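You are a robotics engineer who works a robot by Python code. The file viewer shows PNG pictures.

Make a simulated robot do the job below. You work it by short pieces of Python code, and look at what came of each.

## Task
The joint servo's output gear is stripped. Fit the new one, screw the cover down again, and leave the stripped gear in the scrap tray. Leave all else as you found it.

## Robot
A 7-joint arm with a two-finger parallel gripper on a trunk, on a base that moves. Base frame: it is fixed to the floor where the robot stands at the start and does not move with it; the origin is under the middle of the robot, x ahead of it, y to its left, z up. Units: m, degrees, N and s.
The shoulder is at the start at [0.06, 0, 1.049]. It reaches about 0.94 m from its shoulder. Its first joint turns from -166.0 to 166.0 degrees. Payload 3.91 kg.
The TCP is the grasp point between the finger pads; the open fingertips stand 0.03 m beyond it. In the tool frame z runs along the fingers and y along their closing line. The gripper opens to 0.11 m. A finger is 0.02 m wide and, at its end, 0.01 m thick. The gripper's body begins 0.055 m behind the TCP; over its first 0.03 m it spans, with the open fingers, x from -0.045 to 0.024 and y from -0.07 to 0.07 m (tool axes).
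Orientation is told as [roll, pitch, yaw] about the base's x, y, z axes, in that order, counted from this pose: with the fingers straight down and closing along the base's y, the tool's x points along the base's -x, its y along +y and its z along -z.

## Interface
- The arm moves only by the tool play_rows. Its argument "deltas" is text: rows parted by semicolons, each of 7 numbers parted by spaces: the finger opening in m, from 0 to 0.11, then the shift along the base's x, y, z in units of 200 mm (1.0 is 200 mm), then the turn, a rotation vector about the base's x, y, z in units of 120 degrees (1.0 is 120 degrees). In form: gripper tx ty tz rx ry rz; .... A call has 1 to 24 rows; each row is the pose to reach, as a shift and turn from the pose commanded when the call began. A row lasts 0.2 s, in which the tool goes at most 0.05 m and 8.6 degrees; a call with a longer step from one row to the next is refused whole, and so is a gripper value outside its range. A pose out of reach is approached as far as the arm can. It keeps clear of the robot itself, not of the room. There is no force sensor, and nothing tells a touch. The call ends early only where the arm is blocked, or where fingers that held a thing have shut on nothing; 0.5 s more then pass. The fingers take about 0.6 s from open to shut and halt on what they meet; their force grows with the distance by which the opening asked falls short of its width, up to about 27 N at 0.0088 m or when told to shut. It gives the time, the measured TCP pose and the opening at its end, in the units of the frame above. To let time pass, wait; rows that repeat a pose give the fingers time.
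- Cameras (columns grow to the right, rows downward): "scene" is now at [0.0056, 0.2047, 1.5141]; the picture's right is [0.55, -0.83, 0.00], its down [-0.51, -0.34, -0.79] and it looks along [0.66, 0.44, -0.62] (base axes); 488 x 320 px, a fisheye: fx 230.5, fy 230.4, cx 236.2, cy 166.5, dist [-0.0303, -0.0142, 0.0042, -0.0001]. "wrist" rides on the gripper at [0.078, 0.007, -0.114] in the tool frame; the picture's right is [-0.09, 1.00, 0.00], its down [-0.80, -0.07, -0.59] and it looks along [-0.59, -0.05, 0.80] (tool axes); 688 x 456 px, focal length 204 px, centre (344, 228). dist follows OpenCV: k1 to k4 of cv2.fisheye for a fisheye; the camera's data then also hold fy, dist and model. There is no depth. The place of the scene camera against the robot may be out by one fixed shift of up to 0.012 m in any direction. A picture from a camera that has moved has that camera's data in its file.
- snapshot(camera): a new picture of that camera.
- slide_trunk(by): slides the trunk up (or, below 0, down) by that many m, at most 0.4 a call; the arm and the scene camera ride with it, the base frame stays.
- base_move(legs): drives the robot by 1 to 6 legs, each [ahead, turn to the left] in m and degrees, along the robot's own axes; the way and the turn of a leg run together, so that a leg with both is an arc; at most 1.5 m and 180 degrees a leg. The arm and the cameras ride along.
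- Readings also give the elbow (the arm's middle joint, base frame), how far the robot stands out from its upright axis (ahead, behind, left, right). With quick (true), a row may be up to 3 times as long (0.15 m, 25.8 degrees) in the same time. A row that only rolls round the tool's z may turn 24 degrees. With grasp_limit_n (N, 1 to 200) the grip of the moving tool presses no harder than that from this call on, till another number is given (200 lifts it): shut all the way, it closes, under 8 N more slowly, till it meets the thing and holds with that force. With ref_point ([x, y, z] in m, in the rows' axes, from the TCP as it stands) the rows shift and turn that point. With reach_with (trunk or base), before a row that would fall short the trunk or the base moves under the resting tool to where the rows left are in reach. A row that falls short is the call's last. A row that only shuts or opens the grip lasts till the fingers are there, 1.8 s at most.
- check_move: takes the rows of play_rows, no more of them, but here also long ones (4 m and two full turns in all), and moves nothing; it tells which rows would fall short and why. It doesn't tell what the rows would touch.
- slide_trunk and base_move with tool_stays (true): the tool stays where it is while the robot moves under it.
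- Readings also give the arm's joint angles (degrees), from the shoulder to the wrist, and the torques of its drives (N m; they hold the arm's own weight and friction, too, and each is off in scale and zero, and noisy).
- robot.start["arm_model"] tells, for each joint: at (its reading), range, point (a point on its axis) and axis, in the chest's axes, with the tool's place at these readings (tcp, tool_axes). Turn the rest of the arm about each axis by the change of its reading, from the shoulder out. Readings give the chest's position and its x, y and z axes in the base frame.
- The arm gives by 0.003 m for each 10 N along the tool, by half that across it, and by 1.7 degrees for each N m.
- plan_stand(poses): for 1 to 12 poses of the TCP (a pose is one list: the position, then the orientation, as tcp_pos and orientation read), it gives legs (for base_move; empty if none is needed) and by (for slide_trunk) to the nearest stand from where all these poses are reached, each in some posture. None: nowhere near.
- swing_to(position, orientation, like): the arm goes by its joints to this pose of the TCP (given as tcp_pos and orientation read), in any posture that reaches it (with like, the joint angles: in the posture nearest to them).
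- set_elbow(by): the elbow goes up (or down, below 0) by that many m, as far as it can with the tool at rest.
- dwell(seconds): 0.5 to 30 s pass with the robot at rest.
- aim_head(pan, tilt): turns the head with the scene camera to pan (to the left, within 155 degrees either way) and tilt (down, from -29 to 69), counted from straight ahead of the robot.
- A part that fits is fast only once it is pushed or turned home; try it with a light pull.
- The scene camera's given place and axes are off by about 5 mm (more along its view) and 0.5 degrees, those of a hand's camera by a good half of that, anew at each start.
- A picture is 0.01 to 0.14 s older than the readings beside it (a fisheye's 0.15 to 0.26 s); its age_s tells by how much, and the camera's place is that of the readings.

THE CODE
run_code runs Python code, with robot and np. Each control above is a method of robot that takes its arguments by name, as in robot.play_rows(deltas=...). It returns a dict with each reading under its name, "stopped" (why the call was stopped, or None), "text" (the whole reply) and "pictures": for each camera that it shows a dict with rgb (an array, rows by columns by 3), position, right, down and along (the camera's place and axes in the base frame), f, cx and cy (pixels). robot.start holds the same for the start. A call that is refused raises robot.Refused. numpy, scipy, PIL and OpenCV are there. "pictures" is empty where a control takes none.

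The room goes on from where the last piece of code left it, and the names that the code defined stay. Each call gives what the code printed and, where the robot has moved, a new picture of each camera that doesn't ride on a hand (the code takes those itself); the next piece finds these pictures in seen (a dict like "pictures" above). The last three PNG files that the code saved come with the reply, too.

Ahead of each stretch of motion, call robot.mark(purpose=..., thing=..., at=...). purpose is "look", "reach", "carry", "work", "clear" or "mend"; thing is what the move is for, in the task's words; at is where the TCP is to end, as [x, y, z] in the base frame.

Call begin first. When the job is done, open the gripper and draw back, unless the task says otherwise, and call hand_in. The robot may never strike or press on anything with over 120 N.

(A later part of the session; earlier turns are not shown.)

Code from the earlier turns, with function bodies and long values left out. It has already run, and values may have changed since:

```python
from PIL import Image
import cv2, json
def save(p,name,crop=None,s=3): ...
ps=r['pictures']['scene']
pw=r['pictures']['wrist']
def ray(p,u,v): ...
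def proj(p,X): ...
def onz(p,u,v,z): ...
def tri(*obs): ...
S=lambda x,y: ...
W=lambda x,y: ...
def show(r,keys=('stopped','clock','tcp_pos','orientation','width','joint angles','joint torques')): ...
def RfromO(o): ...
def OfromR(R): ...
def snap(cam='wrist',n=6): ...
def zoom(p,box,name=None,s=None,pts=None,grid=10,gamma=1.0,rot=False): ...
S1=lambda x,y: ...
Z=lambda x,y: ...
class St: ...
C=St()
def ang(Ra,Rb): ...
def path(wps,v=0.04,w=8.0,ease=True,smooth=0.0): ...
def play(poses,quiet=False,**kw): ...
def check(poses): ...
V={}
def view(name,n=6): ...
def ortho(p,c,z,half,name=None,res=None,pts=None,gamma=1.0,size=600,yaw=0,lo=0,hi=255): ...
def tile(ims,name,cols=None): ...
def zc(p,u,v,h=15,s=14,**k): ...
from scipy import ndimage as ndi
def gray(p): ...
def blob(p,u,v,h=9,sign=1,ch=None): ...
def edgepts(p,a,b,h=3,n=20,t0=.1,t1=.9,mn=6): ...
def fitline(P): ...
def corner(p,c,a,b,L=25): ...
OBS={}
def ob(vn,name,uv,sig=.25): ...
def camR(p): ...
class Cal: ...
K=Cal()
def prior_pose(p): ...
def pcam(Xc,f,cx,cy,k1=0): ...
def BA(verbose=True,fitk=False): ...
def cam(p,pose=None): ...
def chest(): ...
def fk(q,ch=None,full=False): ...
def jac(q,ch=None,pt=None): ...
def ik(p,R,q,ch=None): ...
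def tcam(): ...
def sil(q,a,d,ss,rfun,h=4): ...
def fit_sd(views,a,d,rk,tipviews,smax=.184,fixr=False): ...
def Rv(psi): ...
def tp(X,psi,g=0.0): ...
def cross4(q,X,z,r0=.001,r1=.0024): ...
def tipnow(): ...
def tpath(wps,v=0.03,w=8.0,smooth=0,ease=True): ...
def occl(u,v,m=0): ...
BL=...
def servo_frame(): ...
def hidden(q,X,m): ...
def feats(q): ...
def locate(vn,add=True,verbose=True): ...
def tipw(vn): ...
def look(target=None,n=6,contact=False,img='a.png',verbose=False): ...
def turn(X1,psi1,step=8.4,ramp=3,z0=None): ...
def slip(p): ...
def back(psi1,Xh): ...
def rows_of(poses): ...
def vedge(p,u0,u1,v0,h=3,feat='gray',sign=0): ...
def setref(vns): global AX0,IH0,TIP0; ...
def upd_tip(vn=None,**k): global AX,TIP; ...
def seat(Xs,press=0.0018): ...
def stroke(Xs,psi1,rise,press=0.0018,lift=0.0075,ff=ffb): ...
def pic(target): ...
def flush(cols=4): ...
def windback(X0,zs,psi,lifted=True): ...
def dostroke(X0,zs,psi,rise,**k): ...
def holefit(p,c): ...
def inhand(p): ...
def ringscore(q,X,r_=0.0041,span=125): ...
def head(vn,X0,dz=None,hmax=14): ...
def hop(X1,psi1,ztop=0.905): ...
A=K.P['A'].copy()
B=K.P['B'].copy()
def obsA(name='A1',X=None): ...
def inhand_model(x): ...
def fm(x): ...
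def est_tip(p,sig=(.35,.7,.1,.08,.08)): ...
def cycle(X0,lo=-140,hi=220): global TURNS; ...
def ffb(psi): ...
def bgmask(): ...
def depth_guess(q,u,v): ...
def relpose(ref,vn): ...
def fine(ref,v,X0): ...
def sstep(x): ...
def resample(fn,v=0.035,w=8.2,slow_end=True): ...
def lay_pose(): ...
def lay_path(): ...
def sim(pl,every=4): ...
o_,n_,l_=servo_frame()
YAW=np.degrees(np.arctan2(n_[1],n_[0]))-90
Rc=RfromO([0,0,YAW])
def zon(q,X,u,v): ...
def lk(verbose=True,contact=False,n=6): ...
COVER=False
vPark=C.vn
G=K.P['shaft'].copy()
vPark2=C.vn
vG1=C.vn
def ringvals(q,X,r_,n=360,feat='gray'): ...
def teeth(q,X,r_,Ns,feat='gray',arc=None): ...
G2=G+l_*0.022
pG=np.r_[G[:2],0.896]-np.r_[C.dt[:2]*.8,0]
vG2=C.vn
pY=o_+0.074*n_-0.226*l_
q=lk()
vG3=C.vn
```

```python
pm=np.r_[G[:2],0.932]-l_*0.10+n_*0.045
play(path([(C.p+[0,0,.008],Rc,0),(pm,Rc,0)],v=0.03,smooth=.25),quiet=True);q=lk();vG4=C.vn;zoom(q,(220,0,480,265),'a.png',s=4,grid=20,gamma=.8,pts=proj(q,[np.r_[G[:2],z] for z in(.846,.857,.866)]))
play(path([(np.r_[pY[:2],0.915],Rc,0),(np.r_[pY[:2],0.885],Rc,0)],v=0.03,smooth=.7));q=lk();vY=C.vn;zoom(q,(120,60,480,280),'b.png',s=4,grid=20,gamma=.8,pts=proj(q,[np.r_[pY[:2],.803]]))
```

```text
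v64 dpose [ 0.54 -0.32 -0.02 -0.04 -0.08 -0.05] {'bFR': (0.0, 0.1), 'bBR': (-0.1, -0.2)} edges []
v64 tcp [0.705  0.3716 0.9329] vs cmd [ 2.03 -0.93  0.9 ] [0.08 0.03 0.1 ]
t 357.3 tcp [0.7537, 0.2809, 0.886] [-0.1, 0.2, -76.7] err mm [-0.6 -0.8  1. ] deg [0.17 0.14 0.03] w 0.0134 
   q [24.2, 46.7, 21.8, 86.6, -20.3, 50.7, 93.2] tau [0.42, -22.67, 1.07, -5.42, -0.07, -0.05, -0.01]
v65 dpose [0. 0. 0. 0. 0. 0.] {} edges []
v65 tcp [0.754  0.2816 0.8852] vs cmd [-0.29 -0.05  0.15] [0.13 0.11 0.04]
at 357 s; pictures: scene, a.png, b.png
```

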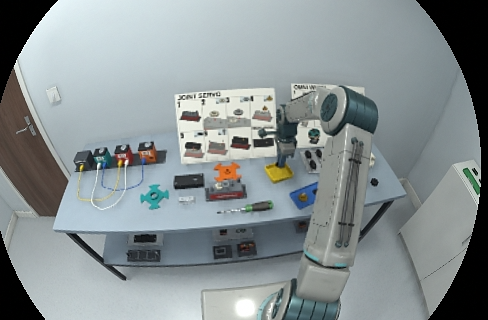

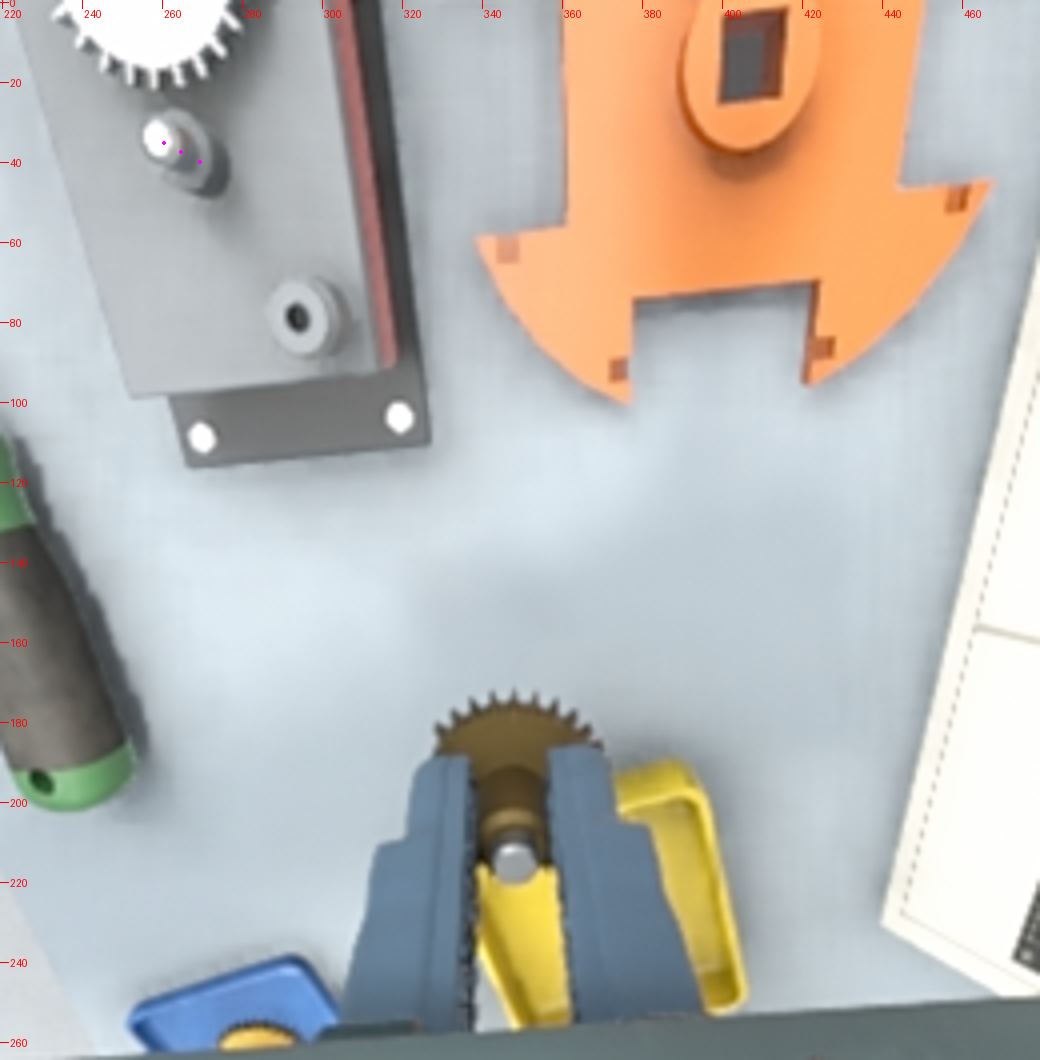

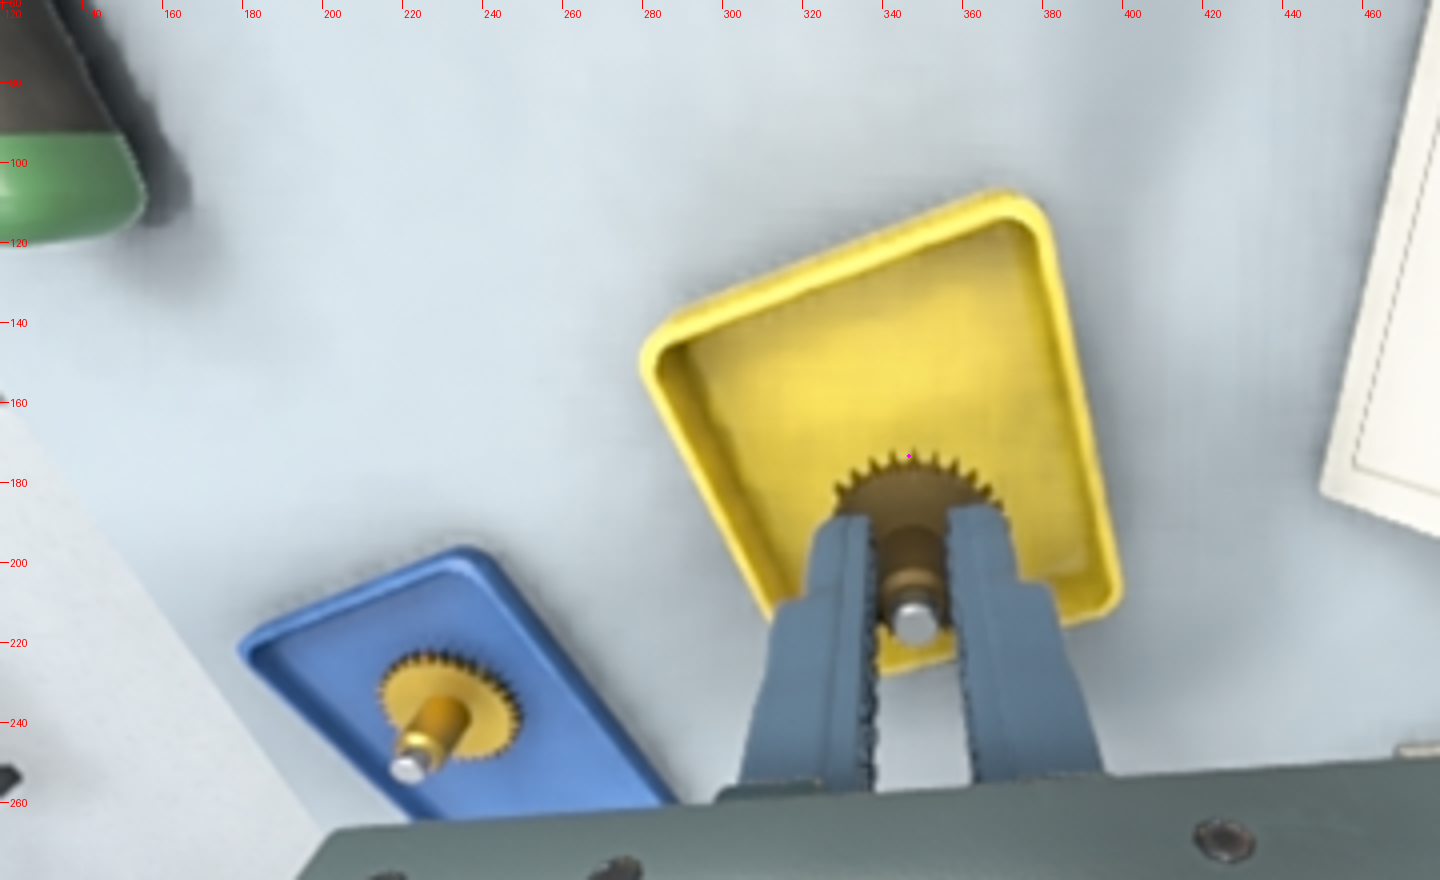

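```python
q0=cam('v0');a=onz(q0,370-95/7-.5,250-345/7-.5,.822);b=onz(q0,370-395/7-.5,250-245/7-.5,.822)
s_,t_=np.meshgrid(np.linspace(0,1,900),np.linspace(-.1,1.1,240));X=a+s_[...,None]*(b-a)+t_[...,None]*np.array([0,0,-.022]);ims=[]
for qq in(q0,pw,ps):
    uv=proj(qq,X.reshape(-1,3)).reshape(240,900,2).astype(np.float32);ims.append(Image.fromarray(cv2.remap(qq['rgb'],uv[...,0],uv[...,1],cv2.INTER_CUBIC)).resize((450,120)))
tile(ims,'a.png',1)
b=blob(cam(vY),221.5,251.7,6,1,0);print(b)
ob(vY,'ngear',(221.4,251.8),.4);print(tri(*[(cam(v),*OBS[(v,'ngear')][0]) for v in('v0','v1',vY)]))
print(zon(cam(vG4),G,258.7,33.7),zon(cam(vG4),G,265,37),zon(cam(vG4),B,293.8,78.8))
```

```text
[221.333 251.999]
(array([0.6331, 0.1892, 0.8347]), [0.0001, 0.0001, 0.0002])
0.8699 0.8572 0.8669
at 357 s; pictures: a.png
```

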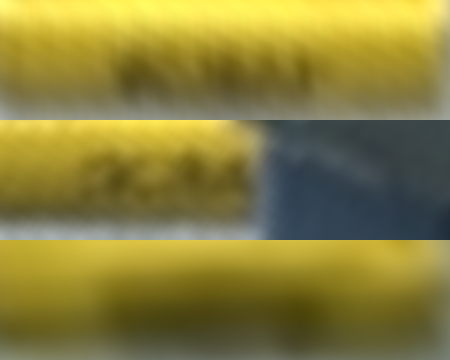

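```python
NG=np.array([0.6331,0.1892,0.8347]);pY[2]=0.8412
play(path([(pY+[0,0,.004],Rc,0)],v=0.018)+[(pY,Rc,0)])
robot.mark(purpose='clear',thing='stripped gear',at=list(map(float,pY+[0,0,.05])))
play([(pY,Rc,0.032),(pY+[0,0,.015],Rc,0.034),(pY+[0,0,.04],Rc,0.04)],quiet=True)
robot.mark(purpose='reach',thing='new gear',at=[0.6331,0.1892,0.8415])
play(path([(pY+[-0.02,-0.015,.06],Rc,0.05),(NG+[0,0,.055],Rc,0.055),(NG+[0,0,.033],Rc,0.055)],v=0.03,smooth=.7))
q=lk();vN1=C.vn;zoom(q,(290,130,410,230),'a.png',s=9,grid=10,gamma=.8,pts=proj(q,[NG,NG-[0,0,.0277]]));zoom(q,(200,0,688,270),'b.png',s=2,grid=20)
```

```text
t 358.6 tcp [0.7556, 0.2805, 0.8418] [0.1, 0.2, -76.6] err mm [ 1.3 -1.2  0.6] deg [ 0.22 -0.05  0.13] w 0.0134 
   q [23.0, 50.6, 19.8, 87.0, -21.1, 46.1, 93.7] tau [-0.03, -21.73, 0.81, -4.73, -0.13, 0.02, 0.03]
t 362.0 tcp [0.6329, 0.1881, 0.8685] [0.1, 0.2, -76.6] err mm [-0.2 -1.1  0.8] deg [ 0.22 -0.05  0.13] w 0.0546 
   q [37.9, 35.5, 21.2, 113.3, -21.3, 34.8, 86.1] tau [0.09, -17.13, 0.28, -4.18, -0.06, 0.12, 0.0]
v66 dpose [0. 0. 0. 0. 0. 0.] {} edges []
v66 tcp [0.6329 0.1887 0.8683] vs cmd [-0.18 -0.53  0.6 ] [ 0.12 -0.11  0.1 ]
at 362 s; pictures: scene, a.png, b.png
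```

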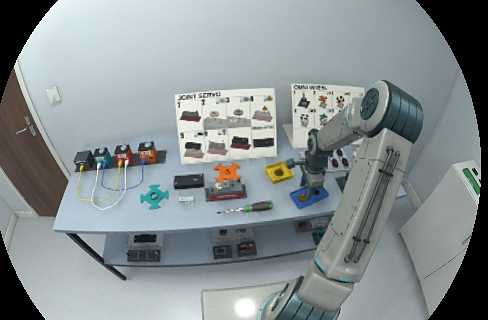

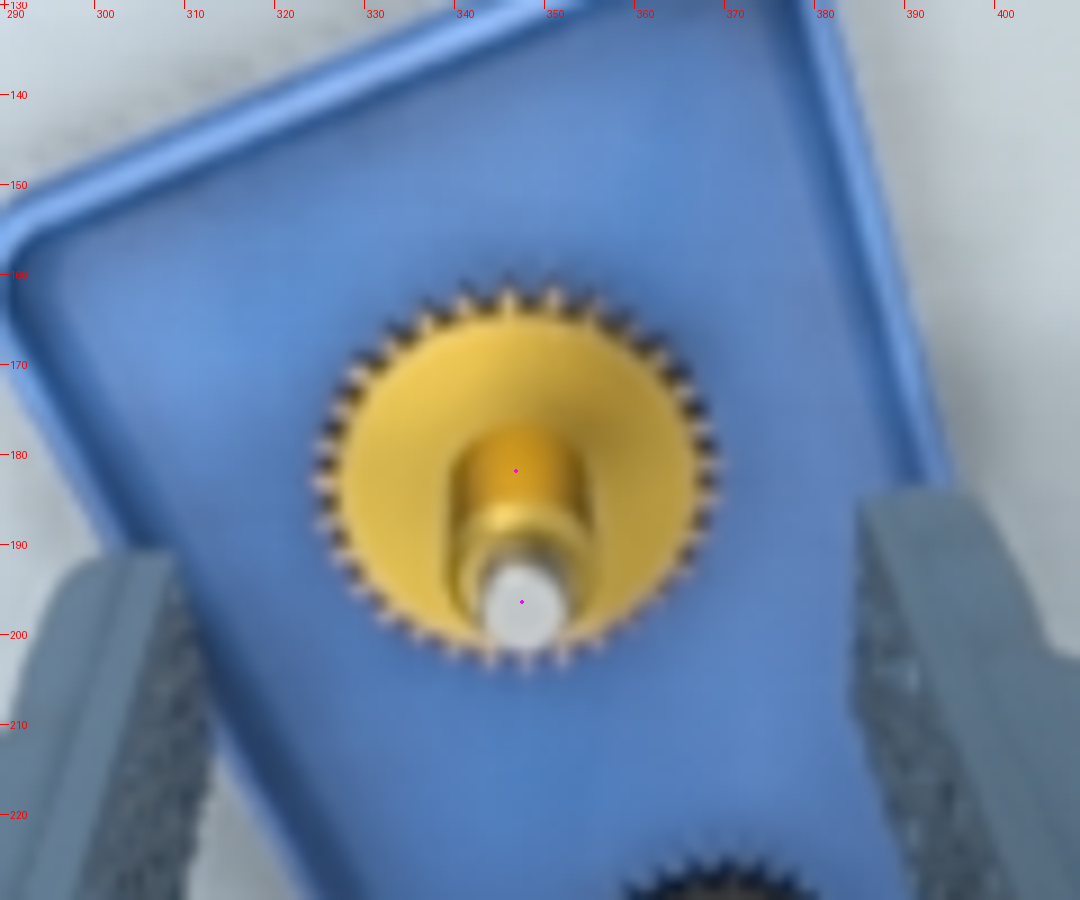

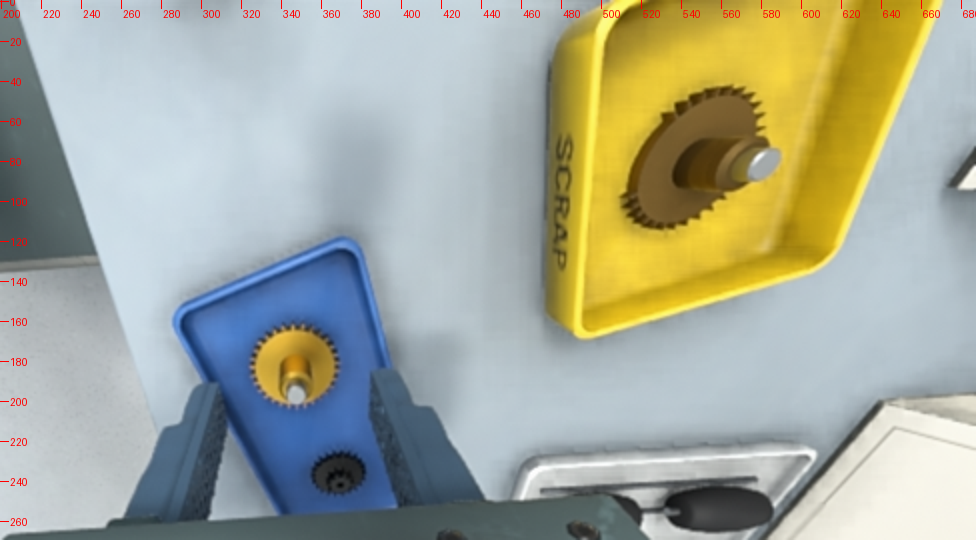

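```python
from scipy.optimize import minimize
q=cam(vN1);b=blob(q,347.6,197,7,1,2);Xt=onz(q,347.7,197.0,NG[2]);print(b,Xt)
def amp(x,q,z,feat,arc=None,r_=.0182):
    th,v=ringvals(q,np.r_[x*1e-3,z],r_,720,feat);w=np.ones(720) if arc is None else (np.abs((np.degrees(th)-arc[0]+180)%360-180)<arc[1])*1.
    v=v-ndi.gaussian_filter1d(v,12,mode='wrap');return -abs((w*v*np.exp(30j*th)).sum()/w.sum())
s=minimize(amp,Xt[:2]*1e3,args=(q,.807,'red'),method='Nelder-Mead',options=dict(initial_simplex=Xt[:2]*1e3+np.array([[0,0],[.2,0],[0,.2]])));Xd=np.r_[s.x*1e-3,.807];T_=teeth(q,Xd,.0182,range(29,32),'red');print(Xd,T_)
dy=(T_[1][1]-1.3+6)%12-6;print('dyaw',dy)
assert T_[1][2]>10 and np.linalg.norm((Xd-Xt)[:2])<.001
Rn=RfromO([0,0,YAW+dy]);pN=np.r_[(Xd[:2]+Xt[:2])/2-C.dt[:2]*.8,0.8412]
play(path([(pN,Rn,0.026)],v=0.011)+[(pN,Rn,0)])
q=lk(contact=True);vN2=C.vn
tile([zoom(V[v],(315,160,380,230),s=10,gamma=.8) for v in(vG4,vN2)],'a.png')
```

```text
None [0.6333 0.1887 0.8347]
[0.633  0.1891 0.807 ] [(29, -5.7, 2.1), (30, -0.63, 6.4), (31, 3.82, 1.6)]
dyaw -1.9299999999999997
Traceback (most recent call last):
  File "code64", line 9, in <module>
    assert T_[1][2]>10 and np.linalg.norm((Xd-Xt)[:2])<.001
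           ^^^^^^^^^^^^^^^^^^^^^^^^^^^^^^^^^^^^^^^^^^^^^^^^
AssertionError
at 362 s; pictures: none, as the robot has not moved
```

```python
L=[teeth(q,Xd,r_,[30],'red')[0] for r_ in(.017,.0174,.0178,.0182,.0186)];print(L)
ph=L[2][1];pts=[Xd+.0185*np.array([np.cos(a),np.sin(a),0]) for a in np.radians(ph+12*np.arange(30))]
ortho(q,Xd,.807,.023,'a.png',size=800,pts=pts)
```

```text
[(30, -2.03, 1.1), (30, -1.09, 2.5), (30, -0.83, 4.3), (30, -0.63, 6.4), (30, -0.59, 7.4)]
at 362 s; pictures: a.png
```

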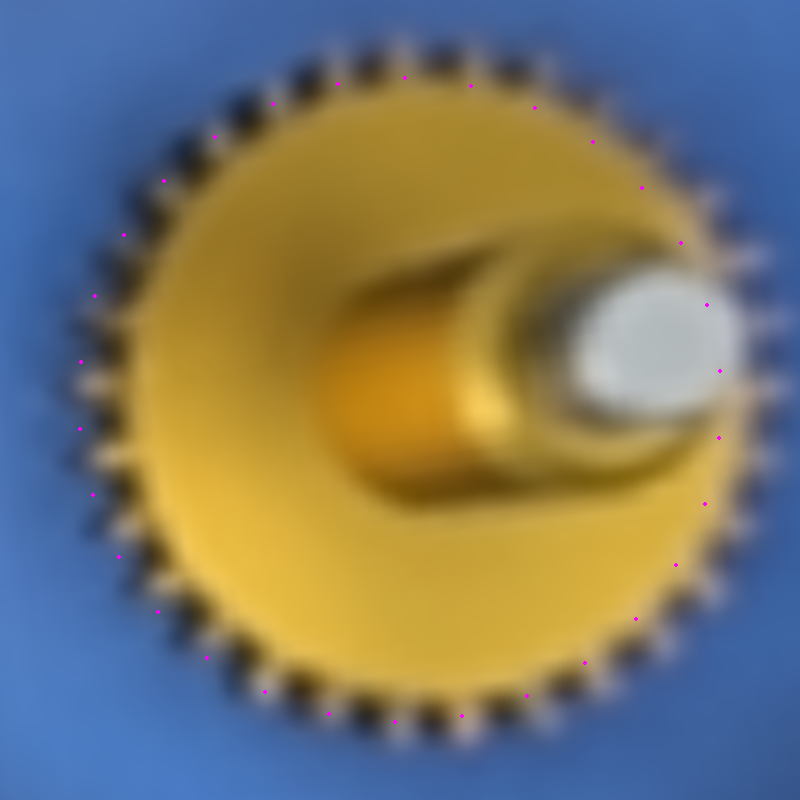

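```python
def fitgear(q,X,feat,Ns=(32,),arc=None,rs=(.019,.0195),span=2.5):
    out=[];f=q['f32'];g=np.ascontiguousarray({'gray':lambda:f.mean(2),'blue':lambda:-f[...,2],'yellow':lambda:f[...,0]-f[...,2],'red':lambda:f[...,0]}[feat]())
    th=np.arange(720)*np.pi/360;w=np.ones(720) if arc is None else (np.abs((np.degrees(th)-arc[0]+180)%360-180)<arc[1])*1.
    def c(x,N):
        o=0
        for r_ in rs:
            uv=proj(q,np.stack([X[0]+x[0]*1e-3+r_*np.cos(th),X[1]+x[1]*1e-3+r_*np.sin(th),np.full(720,X[2])],1)).astype(np.float32)
            v=cv2.remap(g,uv[None,:,0],uv[None,:,1],cv2.INTER_CUBIC)[0];v=v-ndi.gaussian_filter1d(v,11,mode='wrap');v=v/np.sqrt(ndi.gaussian_filter1d(v*v,20,mode='wrap')+9);o+=(w*v*np.exp(1j*N*th)).sum()/w.sum()/len(rs)
        return o
    for N in Ns:
        gr=np.arange(-span,span+.01,.5);x=max(((a,b) for a in gr for b in gr),key=lambda x:abs(c(x,N)));x=np.array(x)
        if span: x=minimize(lambda x:-abs(c(x,N)),x,method='Nelder-Mead',options=dict(initial_simplex=x+np.array([[0,0],[.2,0],[0,.2]]))).x
        z=c(x,N);out.append((N,x.round(2),round(np.degrees(np.angle(z))/N,2),round(abs(z),2)))
    return out
print('new',fitgear(cam(vN1),np.r_[Xt[:2],.809],'red',range(30,35)))
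qo=cam(vG1);Xo=onz(qo,346.3,196,G[2]);print(Xo-G)
print('old',fitgear(qo,np.r_[G[:2],.863],'blue',range(30,35)))
```

```text
new [(30, array([ 0.12, -0.98]), np.float64(5.48), np.float64(0.65)), (31, array([0.01, 0.27]), np.float64(2.62), np.float64(0.45)), (32, array([-1.37,  0.04]), np.float64(3.19), np.float64(0.36)), (33, array([1.83, 0.62]), np.float64(3.09), np.float64(0.28)), (34, array([2.05, 1.66]), np.float64(0.03), np.float64(0.19))]
[-0.0002  0.0002  0.    ]
old [(30, array([-0.13,  0.9 ]), np.float64(1.53), np.float64(0.45)), (31, array([-1.18,  0.86]), np.float64(1.45), np.float64(0.4)), (32, array([-2.07,  0.99]), np.float64(0.96), np.float64(0.29)), (33, array([-1.41, -0.66]), np.float64(-4.23), np.float64(0.24)), (34, array([-1.7 , -1.23]), np.float64(-2.26), np.float64(0.2))]
at 362 s; pictures: none, as the robot has not moved
```

```python
dy=5.48-1.4
Rn=RfromO([0,0,YAW+dy]);pN=np.r_[Xt[:2]-C.dt[:2]*.8,0.8408]
play(path([(pN,Rn,0.026)],v=0.011)+[(pN,Rn,0)])
q=lk(contact=True);vN2=C.vn
tile([zoom(V[v],(315,160,380,230),s=10,gamma=.8) for v in(vG4,vN2)],'a.png')
```

```text
t 363.6 tcp [0.6329, 0.189, 0.8404] [0.1, 0.3, -72.6] err mm [-0.6 -0.1 -0.4] deg [ 0.32 -0.01  0.05] w 0.0132 
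   q [36.9, 38.7, 20.1, 113.3, -23.6, 31.8, 84.1] tau [0.61, -18.1, 0.83, -3.72, -0.05, -0.07, 0.01]
v67 dpose [0. 0. 0. 0. 0. 0.] {} edges []
v67 tcp [0.6337 0.1891 0.8405] vs cmd [ 0.2  -0.03 -0.33] [0.21 0.02 0.06]
at 364 s; pictures: scene, a.png
```

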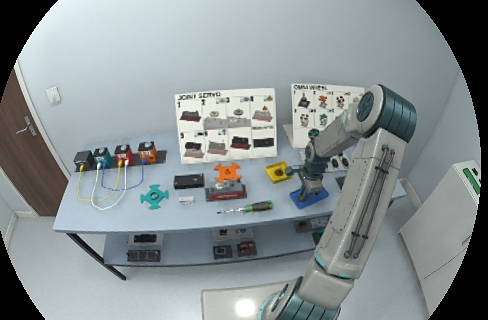

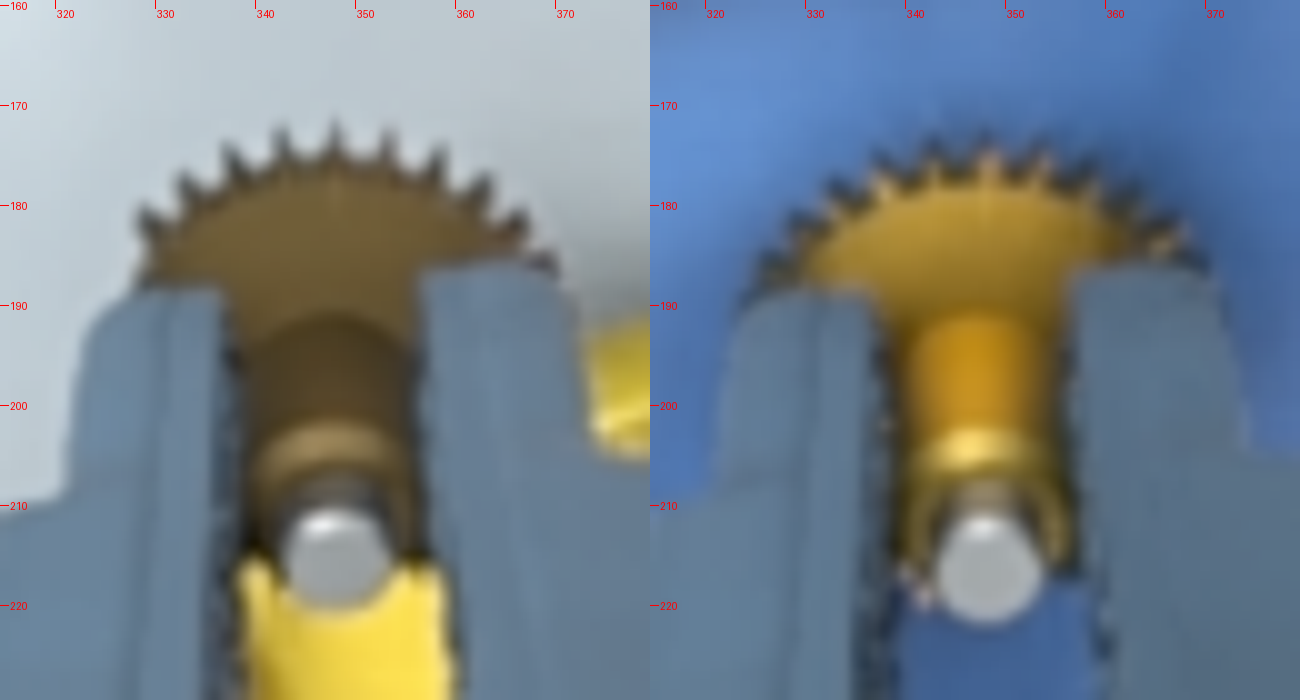

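```python
K.P['postA']=np.mean([onz(cam(v),*blob(cam(v),*proj(cam(v),np.r_[A[:2],.867])[0],7,-1),.867) for v in(vG1,vG2,vG3)],0);print(K.P['postA']-A);BL['postA']=(.0025,-1,None,.2)
def hidden(q,X,m):
    o,n,l=servo_frame();P=X+(q['position']-X)*np.linspace(0,.6,150)[:,None]-o
    return bool(((np.abs(P@n)<.026+m)&(np.abs(P@l)<.06+m)&(P[:,2]<(0 if COVER else -.024))).any())
for v in(vG1,vG2,vG3):locate(v);print(K.pose[v][0])
tG=K.pose[vG2][0].copy()
robot.mark(purpose='carry',thing='new gear',at=[0.6363,0.4597,0.895])
ph=np.r_[tG[:2]+[-0.0004,0.0009],0.911]
pl=path([(pN+[0,0,.03],Rn,0),(pN+[0,0.06,.09],Rc,0),(ph+[0,0,.025],Rc,0),(ph,Rc,0)],v=0.025,smooth=.8)
play(pl);q=lk();print((K.pose[C.vn][0]-tG)*1e3)
tile([zoom(V[v],(300,100,390,230),s=7,gamma=.8) for v in(vG2,C.vn)],'a.png')
```

```text
[-0.0001  0.     -0.0064]
v61 dpose [ 0.03 -0.46  0.32 -0.   -0.04 -0.02] {'bFL': (-0.1, -0.1), 'bBL': (0.1, 0.2), 'sq': (-0.0, -0.1), 'postA': (-0.0, -0.0)} edges []
[0.6371 0.4586 0.9217]
v62 dpose [-0.32  0.49  0.26  0.01  0.01 -0.12] {'bFL': (-0.0, -0.1), 'bBL': (0.1, 0.2), 'sq': (0.0, -0.2), 'postA': (-0.0, 0.1)} edges []
[0.6363 0.46   0.8954]
v63 dpose [-0.43 -0.41  0.28  0.02  0.02 -0.08] {'bFL': (-0.0, 0.0), 'bBL': (0.0, 0.2), 'sq': (0.0, -0.1), 'postA': (0.0, -0.0)} edges []
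[0.6361 0.459  0.9228]
t 367.2 tcp [0.6358, 0.4616, 0.9103] [0.3, 0.0, -76.4] err mm [-0.1  0.7 -0.7] deg [ 0.07 -0.29  0.33] w 0.0132 
   q [6.4, 35.2, 23.7, 104.2, -19.4, 44.4, 115.9] tau [0.97, -18.71, 0.85, -5.19, -0.06, -0.04, -0.04]
v68 dpose [-0.2   0.37  0.09 -0.01 -0.   -0.02] {'bFL': (-0.1, -0.1), 'bBL': (0.1, 0.1), 'sq': (-0.0, -0.1), 'postA': (-0.0, 0.1)} edges []
v68 tcp [0.6353 0.4618 0.9107] vs cmd [-0.53  0.96 -0.26] [ 0.01 -0.19  0.3 ]
[-0.9251  1.855  15.3814]
at 367 s; pictures: scene, a.png
```

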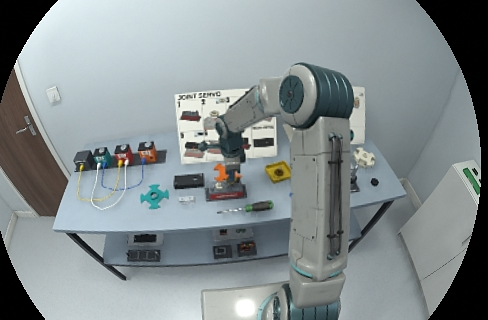

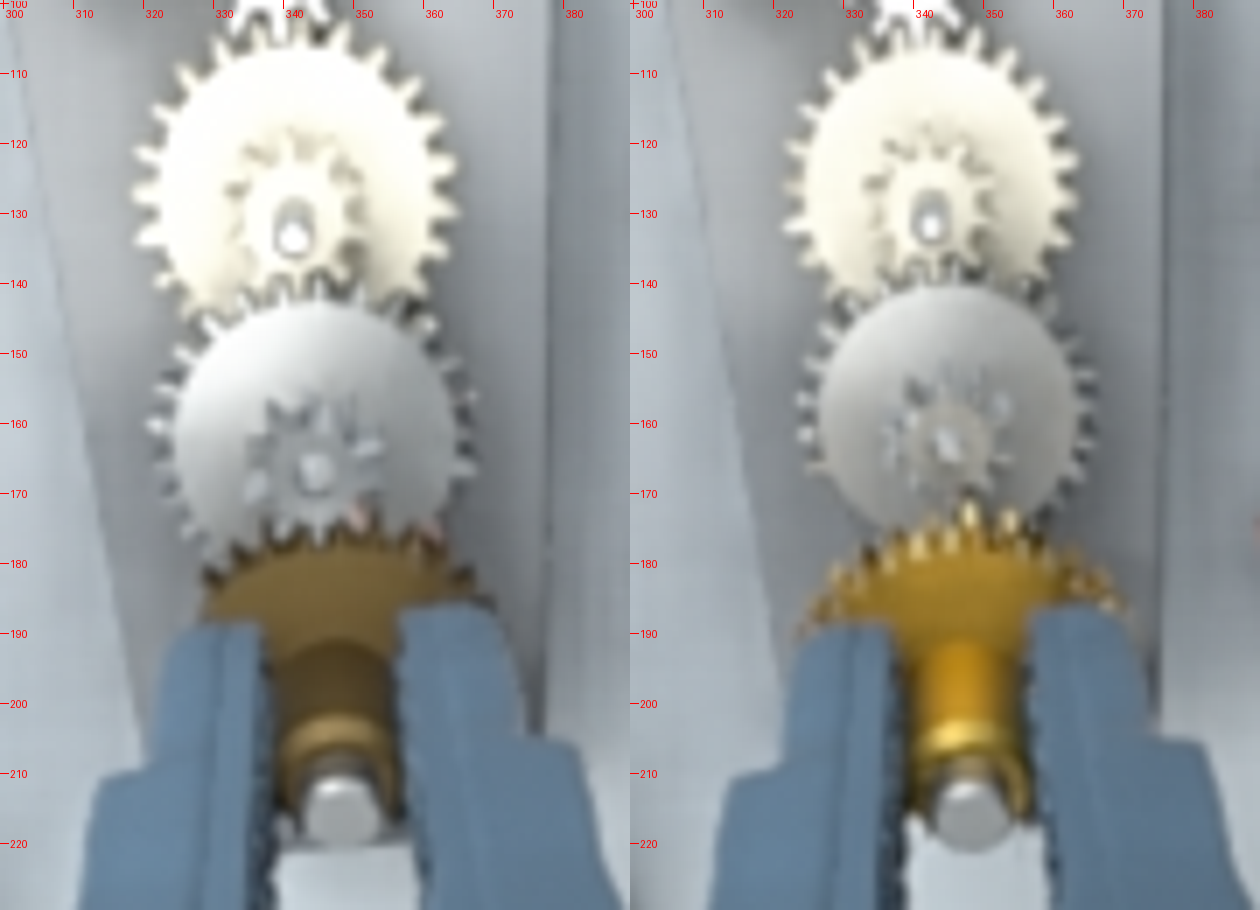

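```python
tG2=tG+[0,0.0001,0]
e=tG2-K.pose[C.vn][0];p2=C.p+np.r_[e[:2],-0.0025]
play([(p2,Rc,0)]);q=lk();e=tG2-K.pose[C.vn][0];print(e*1e3)
if np.linalg.norm(e[:2])<0.0008:
    p3=C.p+np.r_[e[:2]*.8,0]
    play([(p3+[0,0,-dz*1e-3],Rc,0) for dz in(1,2.5,4,5.5)]);q=lk(contact=True);print((tG2-K.pose[C.vn][0])*1e3)
tile([zoom(V[v],(300,100,390,230),s=7,gamma=.8) for v in(vG2,C.vn)],'a.png')
```

```text
t 367.8 tcp [0.6382, 0.4603, 0.9088] [0.3, 0.0, -76.4] err mm [1.4 1.2 0.3] deg [ 0.07 -0.29  0.33] w 0.0132 
   q [6.6, 35.4, 23.6, 104.1, -19.4, 44.3, 115.7] tau [0.87, -18.53, 0.94, -5.19, -0.01, -0.02, -0.06]
v69 dpose [-0.78  0.08  0.17 -0.    0.02 -0.03] {'bFL': (-0.1, -0.1), 'bBL': (0.1, 0.2), 'sq': (0.0, -0.1), 'postA': (0.0, 0.0)} edges []
v69 tcp [0.6366 0.4598 0.9092] vs cmd [-0.2   0.67  0.74] [-0.   -0.15  0.31]
[ -0.33     0.2829 -13.8746]
t 368.8 tcp [0.6371, 0.4593, 0.9029] [0.2, 0.2, -76.3] err mm [ 0.6 -0.  -0.1] deg [ 0.24 -0.15  0.43] w 0.0132 
   q [7.6, 36.2, 24.9, 104.5, -20.9, 43.6, 116.8] tau [1.24, -17.93, -0.37, -4.31, -0.48, 0.27, 0.01]
v70 dpose [-0.15  0.02  0.47 -0.01 -0.06 -0.04] {'bFL': (-0.0, -0.1), 'bBL': (0.1, 0.2), 'sq': (-0.0, -0.2), 'postA': (0.0, 0.0)} edges []
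v70 tcp [0.6359 0.4596 0.9035] vs cmd [-0.65  0.25  0.46] [ 0.16 -0.19  0.32]
[ 0.3887  0.4821 -8.1014]
at 369 s; pictures: scene, a.png
```

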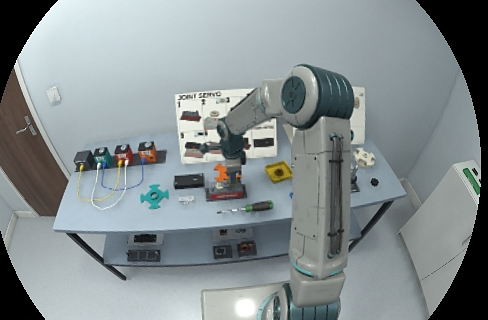

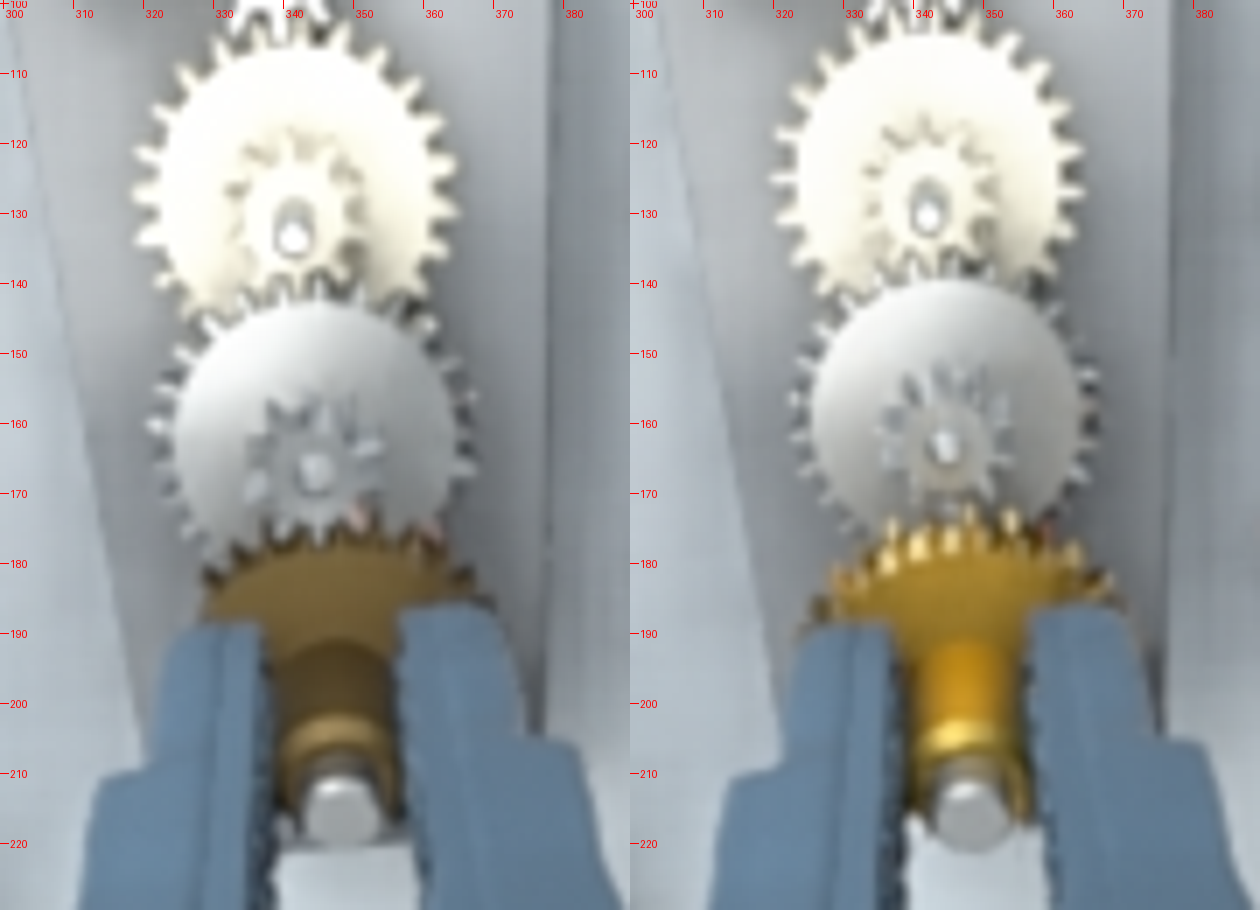

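```python
p3=C.p+[0.0001,0.0002,0]
play([(np.r_[p3[:2],z],Rc,0) for z in(.9015,.900,.8985,.897,.8955)]);q=lk(contact=True);e=tG2-K.pose[C.vn][0];print(e*1e3)
if e[2]>-0.0016:
    robot.mark(purpose='work',thing='new gear',at=[0.6363,0.4597,0.8925])
    play([(np.r_[p3[:2],z],Rc,0) for z in(.894,.8925,.8915)]);q=lk(contact=True);print((tG2-K.pose[C.vn][0])*1e3)
tile([zoom(V[v],(300,100,390,230),s=7,gamma=.8) for v in(vG2,C.vn)],'a.png')
```

```text
t 370.0 tcp [0.6358, 0.4598, 0.8962] [0.2, 0.1, -76.3] err mm [-0.8  0.3  0.7] deg [ 0.14 -0.17  0.43] w 0.0132 
   q [7.2, 37.1, 24.3, 104.5, -21.2, 42.9, 117.0] tau [2.75, -18.49, -0.37, -5.89, -0.64, 0.0, -0.05]
v71 dpose [ 0.02  0.13  0.49  0.01 -0.08 -0.1 ] {'bFL': (-0.0, -0.0), 'bBL': (-0.0, 0.1), 'sq': (-0.0, -0.1), 'postA': (0.0, 0.0)} edges []
v71 tcp [0.636  0.4596 0.8963] vs cmd [-0.64  0.08  0.82] [ 0.14 -0.15  0.32]
[ 0.2781  0.4489 -0.9599]
t 370.7 tcp [0.6368, 0.4609, 0.8942] [0.0, 0.2, -76.4] err mm [0.2 1.4 2.7] deg [0.19 0.05 0.33] w 0.0132 
   q [7.0, 37.2, 24.2, 104.4, -21.3, 42.8, 117.1] tau [2.43, -15.37, -1.02, -3.92, -0.7, -0.45, -0.08]
v72 dpose [-0.56 -0.01  0.49 -0.06 -0.07 -0.03] {'bFL': (-0.1, -0.2), 'bBL': (0.0, 0.1), 'sq': (-0.0, -0.2), 'postA': (0.1, 0.1)} edges []
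v72 tcp [0.6362 0.4598 0.8949] vs cmd [-0.43  0.23  3.38] [ 0.05 -0.04  0.29]
[0.0694 0.2999 0.4801]
at 371 s; pictures: scene, a.png
```

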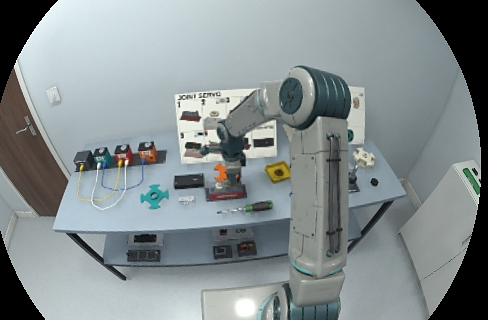

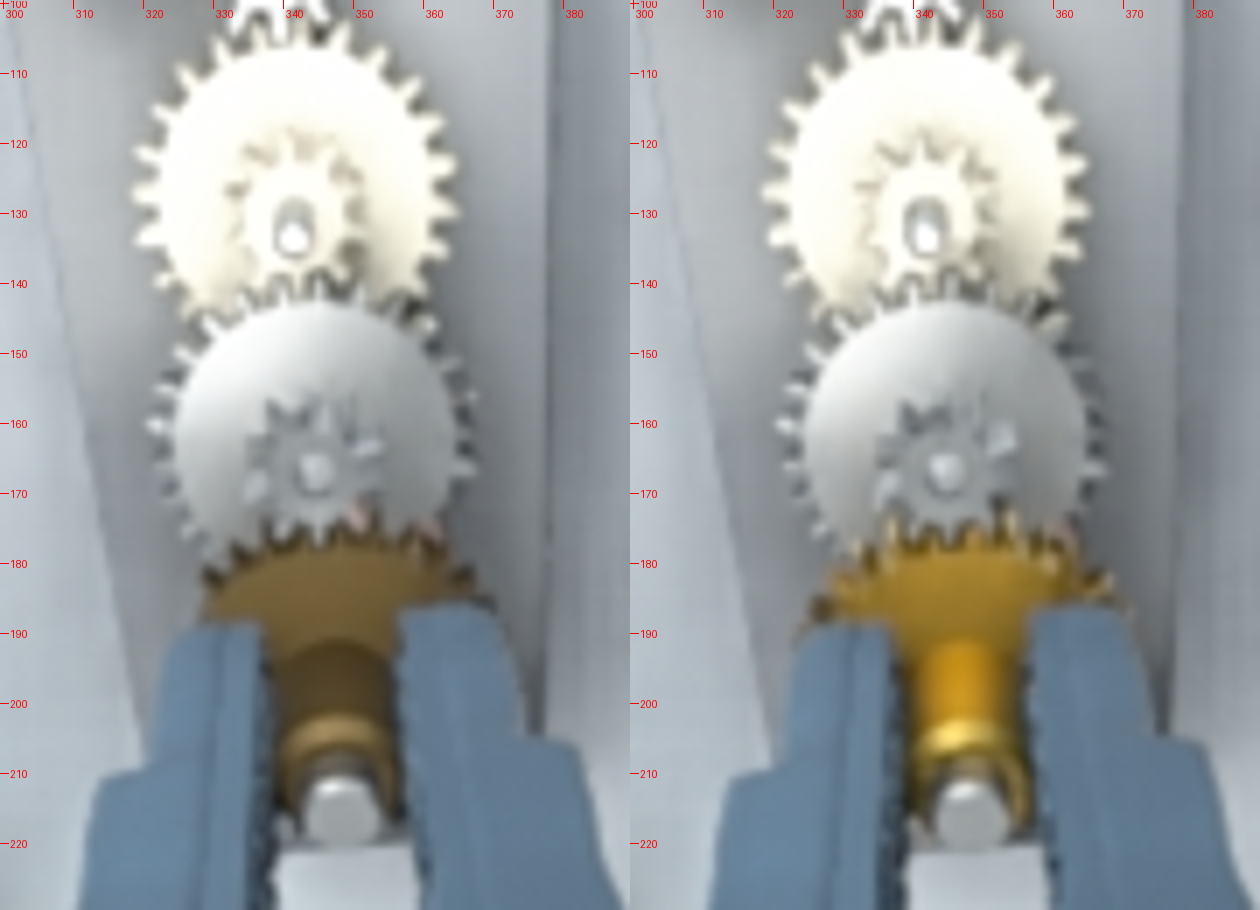

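```python
p4=np.r_[C.p[:2],0.8945]
robot.mark(purpose='clear',thing='new gear',at=[0.6363,0.4597,0.922])
play([(p4,Rc,0),(p4,Rc,0.03),(p4+[0,0,.012],Rc,0.04),(p4+[0,0,.0275],Rc,0.055)],quiet=True);q=lk();vN3=C.vn
tile([zoom(V[v],(300,100,390,220),s=7,gamma=.8,pts=proj(cam(v),G)) for v in(vG1,C.vn)],'a.png')
q=cam(vPark2);zt=0.8004+0.0239
cs=[corner(q,(305,105.7),(378.5,98.5),(327.3,237.8)),corner(q,(327.3,237.8),(305,105.7),(377.6,234)),corner(q,(377.6,234),(327.3,237.8),(379,98.5))]
print([onz(q,*c,zt) for c in cs]);a=onz(q,*blob(q,319.5,121,10,1,2),zt+.0036);b=onz(q,367.4,229.5,zt+.0036);print(a,b,(a+b)/2,(a-b),(A-B))
```

```text
v73 dpose [-0.38 -0.37  0.7  -0.03 -0.07 -0.02] {'bFL': (0.0, -0.1), 'bBL': (0.0, 0.1), 'sq': (-0.1, -0.2), 'postA': (0.1, 0.0)} edges []
v73 tcp [0.6368 0.4592 0.9221] vs cmd [ 0.13 -0.33  0.14] [ 0.11 -0.08  0.25]
[array([0.6226, 0.6904, 0.8243]), array([0.6511, 0.5725, 0.8243]), array([0.7013, 0.5847, 0.8243])]
[0.6344 0.6815 0.8279] [0.6886 0.5921 0.8279] [0.6615 0.6368 0.8279] [-0.0541  0.0895  0.    ] [-0.054  0.09  -0.   ]
at 372 s; pictures: scene, a.png
```

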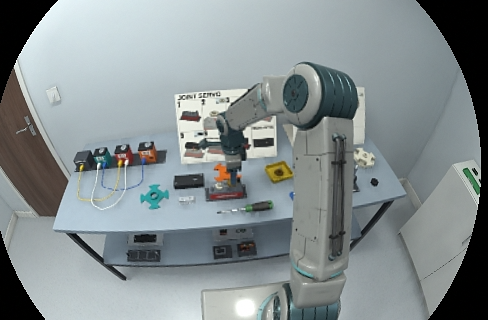

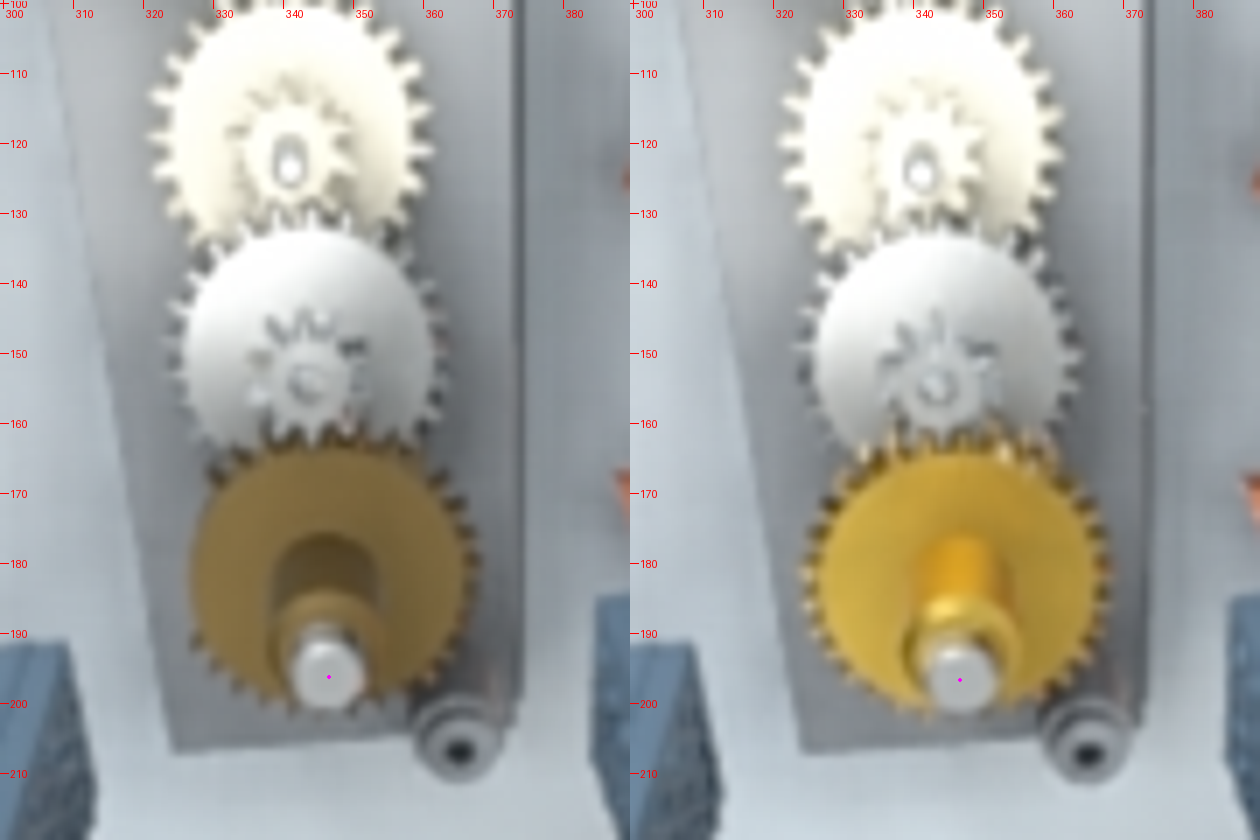

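```python
tP=K.pose[vPark][0].copy();tP[:2]=[0.6620,0.6357]
robot.mark(purpose='reach',thing='servo cover',at=list(map(float,tP)))
play(path([(C.p+[0,0.01,.014],Rc,0.06),(np.r_[tP[:2]-l_[:2]*.03,0.93],Rc,0.075),(np.r_[tP[:2],0.90],Rc,0.075),(np.r_[tP[:2],0.862],Rc,0.075)],v=0.035,smooth=.6));q=lk()
pc2=np.r_[tP[:2]-C.dt[:2]*.7,0.8352]
play(path([(pc2,Rc,0.066)],v=0.012)+[(pc2,Rc,0)]);q=lk(contact=True);vC2=C.vn
def covfeat(p):
    return np.array([corner(p,(290.2,117.5),(305,110.5),(305,190),40),corner(p,(389,107),(382,102.5),(387,180),40),blob(p,310,136.6,13,1,2),blob(p,350.5,238.7,14,-1)])
for v in(vPark,vC2): print([blob(V[v],310,136.6,13,1,2),blob(V[v],350.5,238.7,14,-1)])
tile([zoom(V[v],(280,90,410,262),s=5,gamma=.8) for v in(vPark,vC2)],'a.png')
```

```text
t 374.4 tcp [0.6618, 0.635, 0.861] [0.2, -0.2, -76.5] err mm [-0.2 -0.7 -1. ] deg [-0.15 -0.24  0.23] w 0.0762 
   q [-12.6, 53.5, 21.8, 77.6, -22.1, 53.0, 128.3] tau [0.85, -23.72, 1.37, -5.22, -0.1, -0.08, -0.04]
v74 dpose [ 0.08  0.16 -0.27  0.02 -0.03 -0.01] {'h1': (-0.0, 0.2), 'h2': (-0.0, -0.1)} edges []
v74 tcp [0.662  0.6354 0.8606] vs cmd [-0.04 -0.34 -1.4 ] [-0.16 -0.24  0.23]
t 376.4 tcp [0.6619, 0.6368, 0.8348] [0.1, -0.3, -76.5] err mm [-0.1  0.9 -0.4] deg [-0.27 -0.17  0.23] w 0.0511 
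   q [-12.4, 56.2, 22.2, 77.1, -24.0, 51.3, 129.4] tau [0.79, -23.47, 1.58, -4.85, 0.0, 0.04, -0.04]
v75 dpose [ 0.49 -0.73  0.1  -0.    0.    0.08] {'h1': (-0.1, 0.0), 'h2': (0.0, -0.1)} edges []
v75 tcp [0.6628 0.6362 0.8347] vs cmd [ 0.75  0.29 -0.54] [-0.25 -0.13  0.32]
[array([309.7703, 137.2093]), array([350.7173, 238.9066])]
[array([310.4194, 138.6018]), array([350.5998, 240.4045])]
at 376 s; pictures: scene, a.png
```

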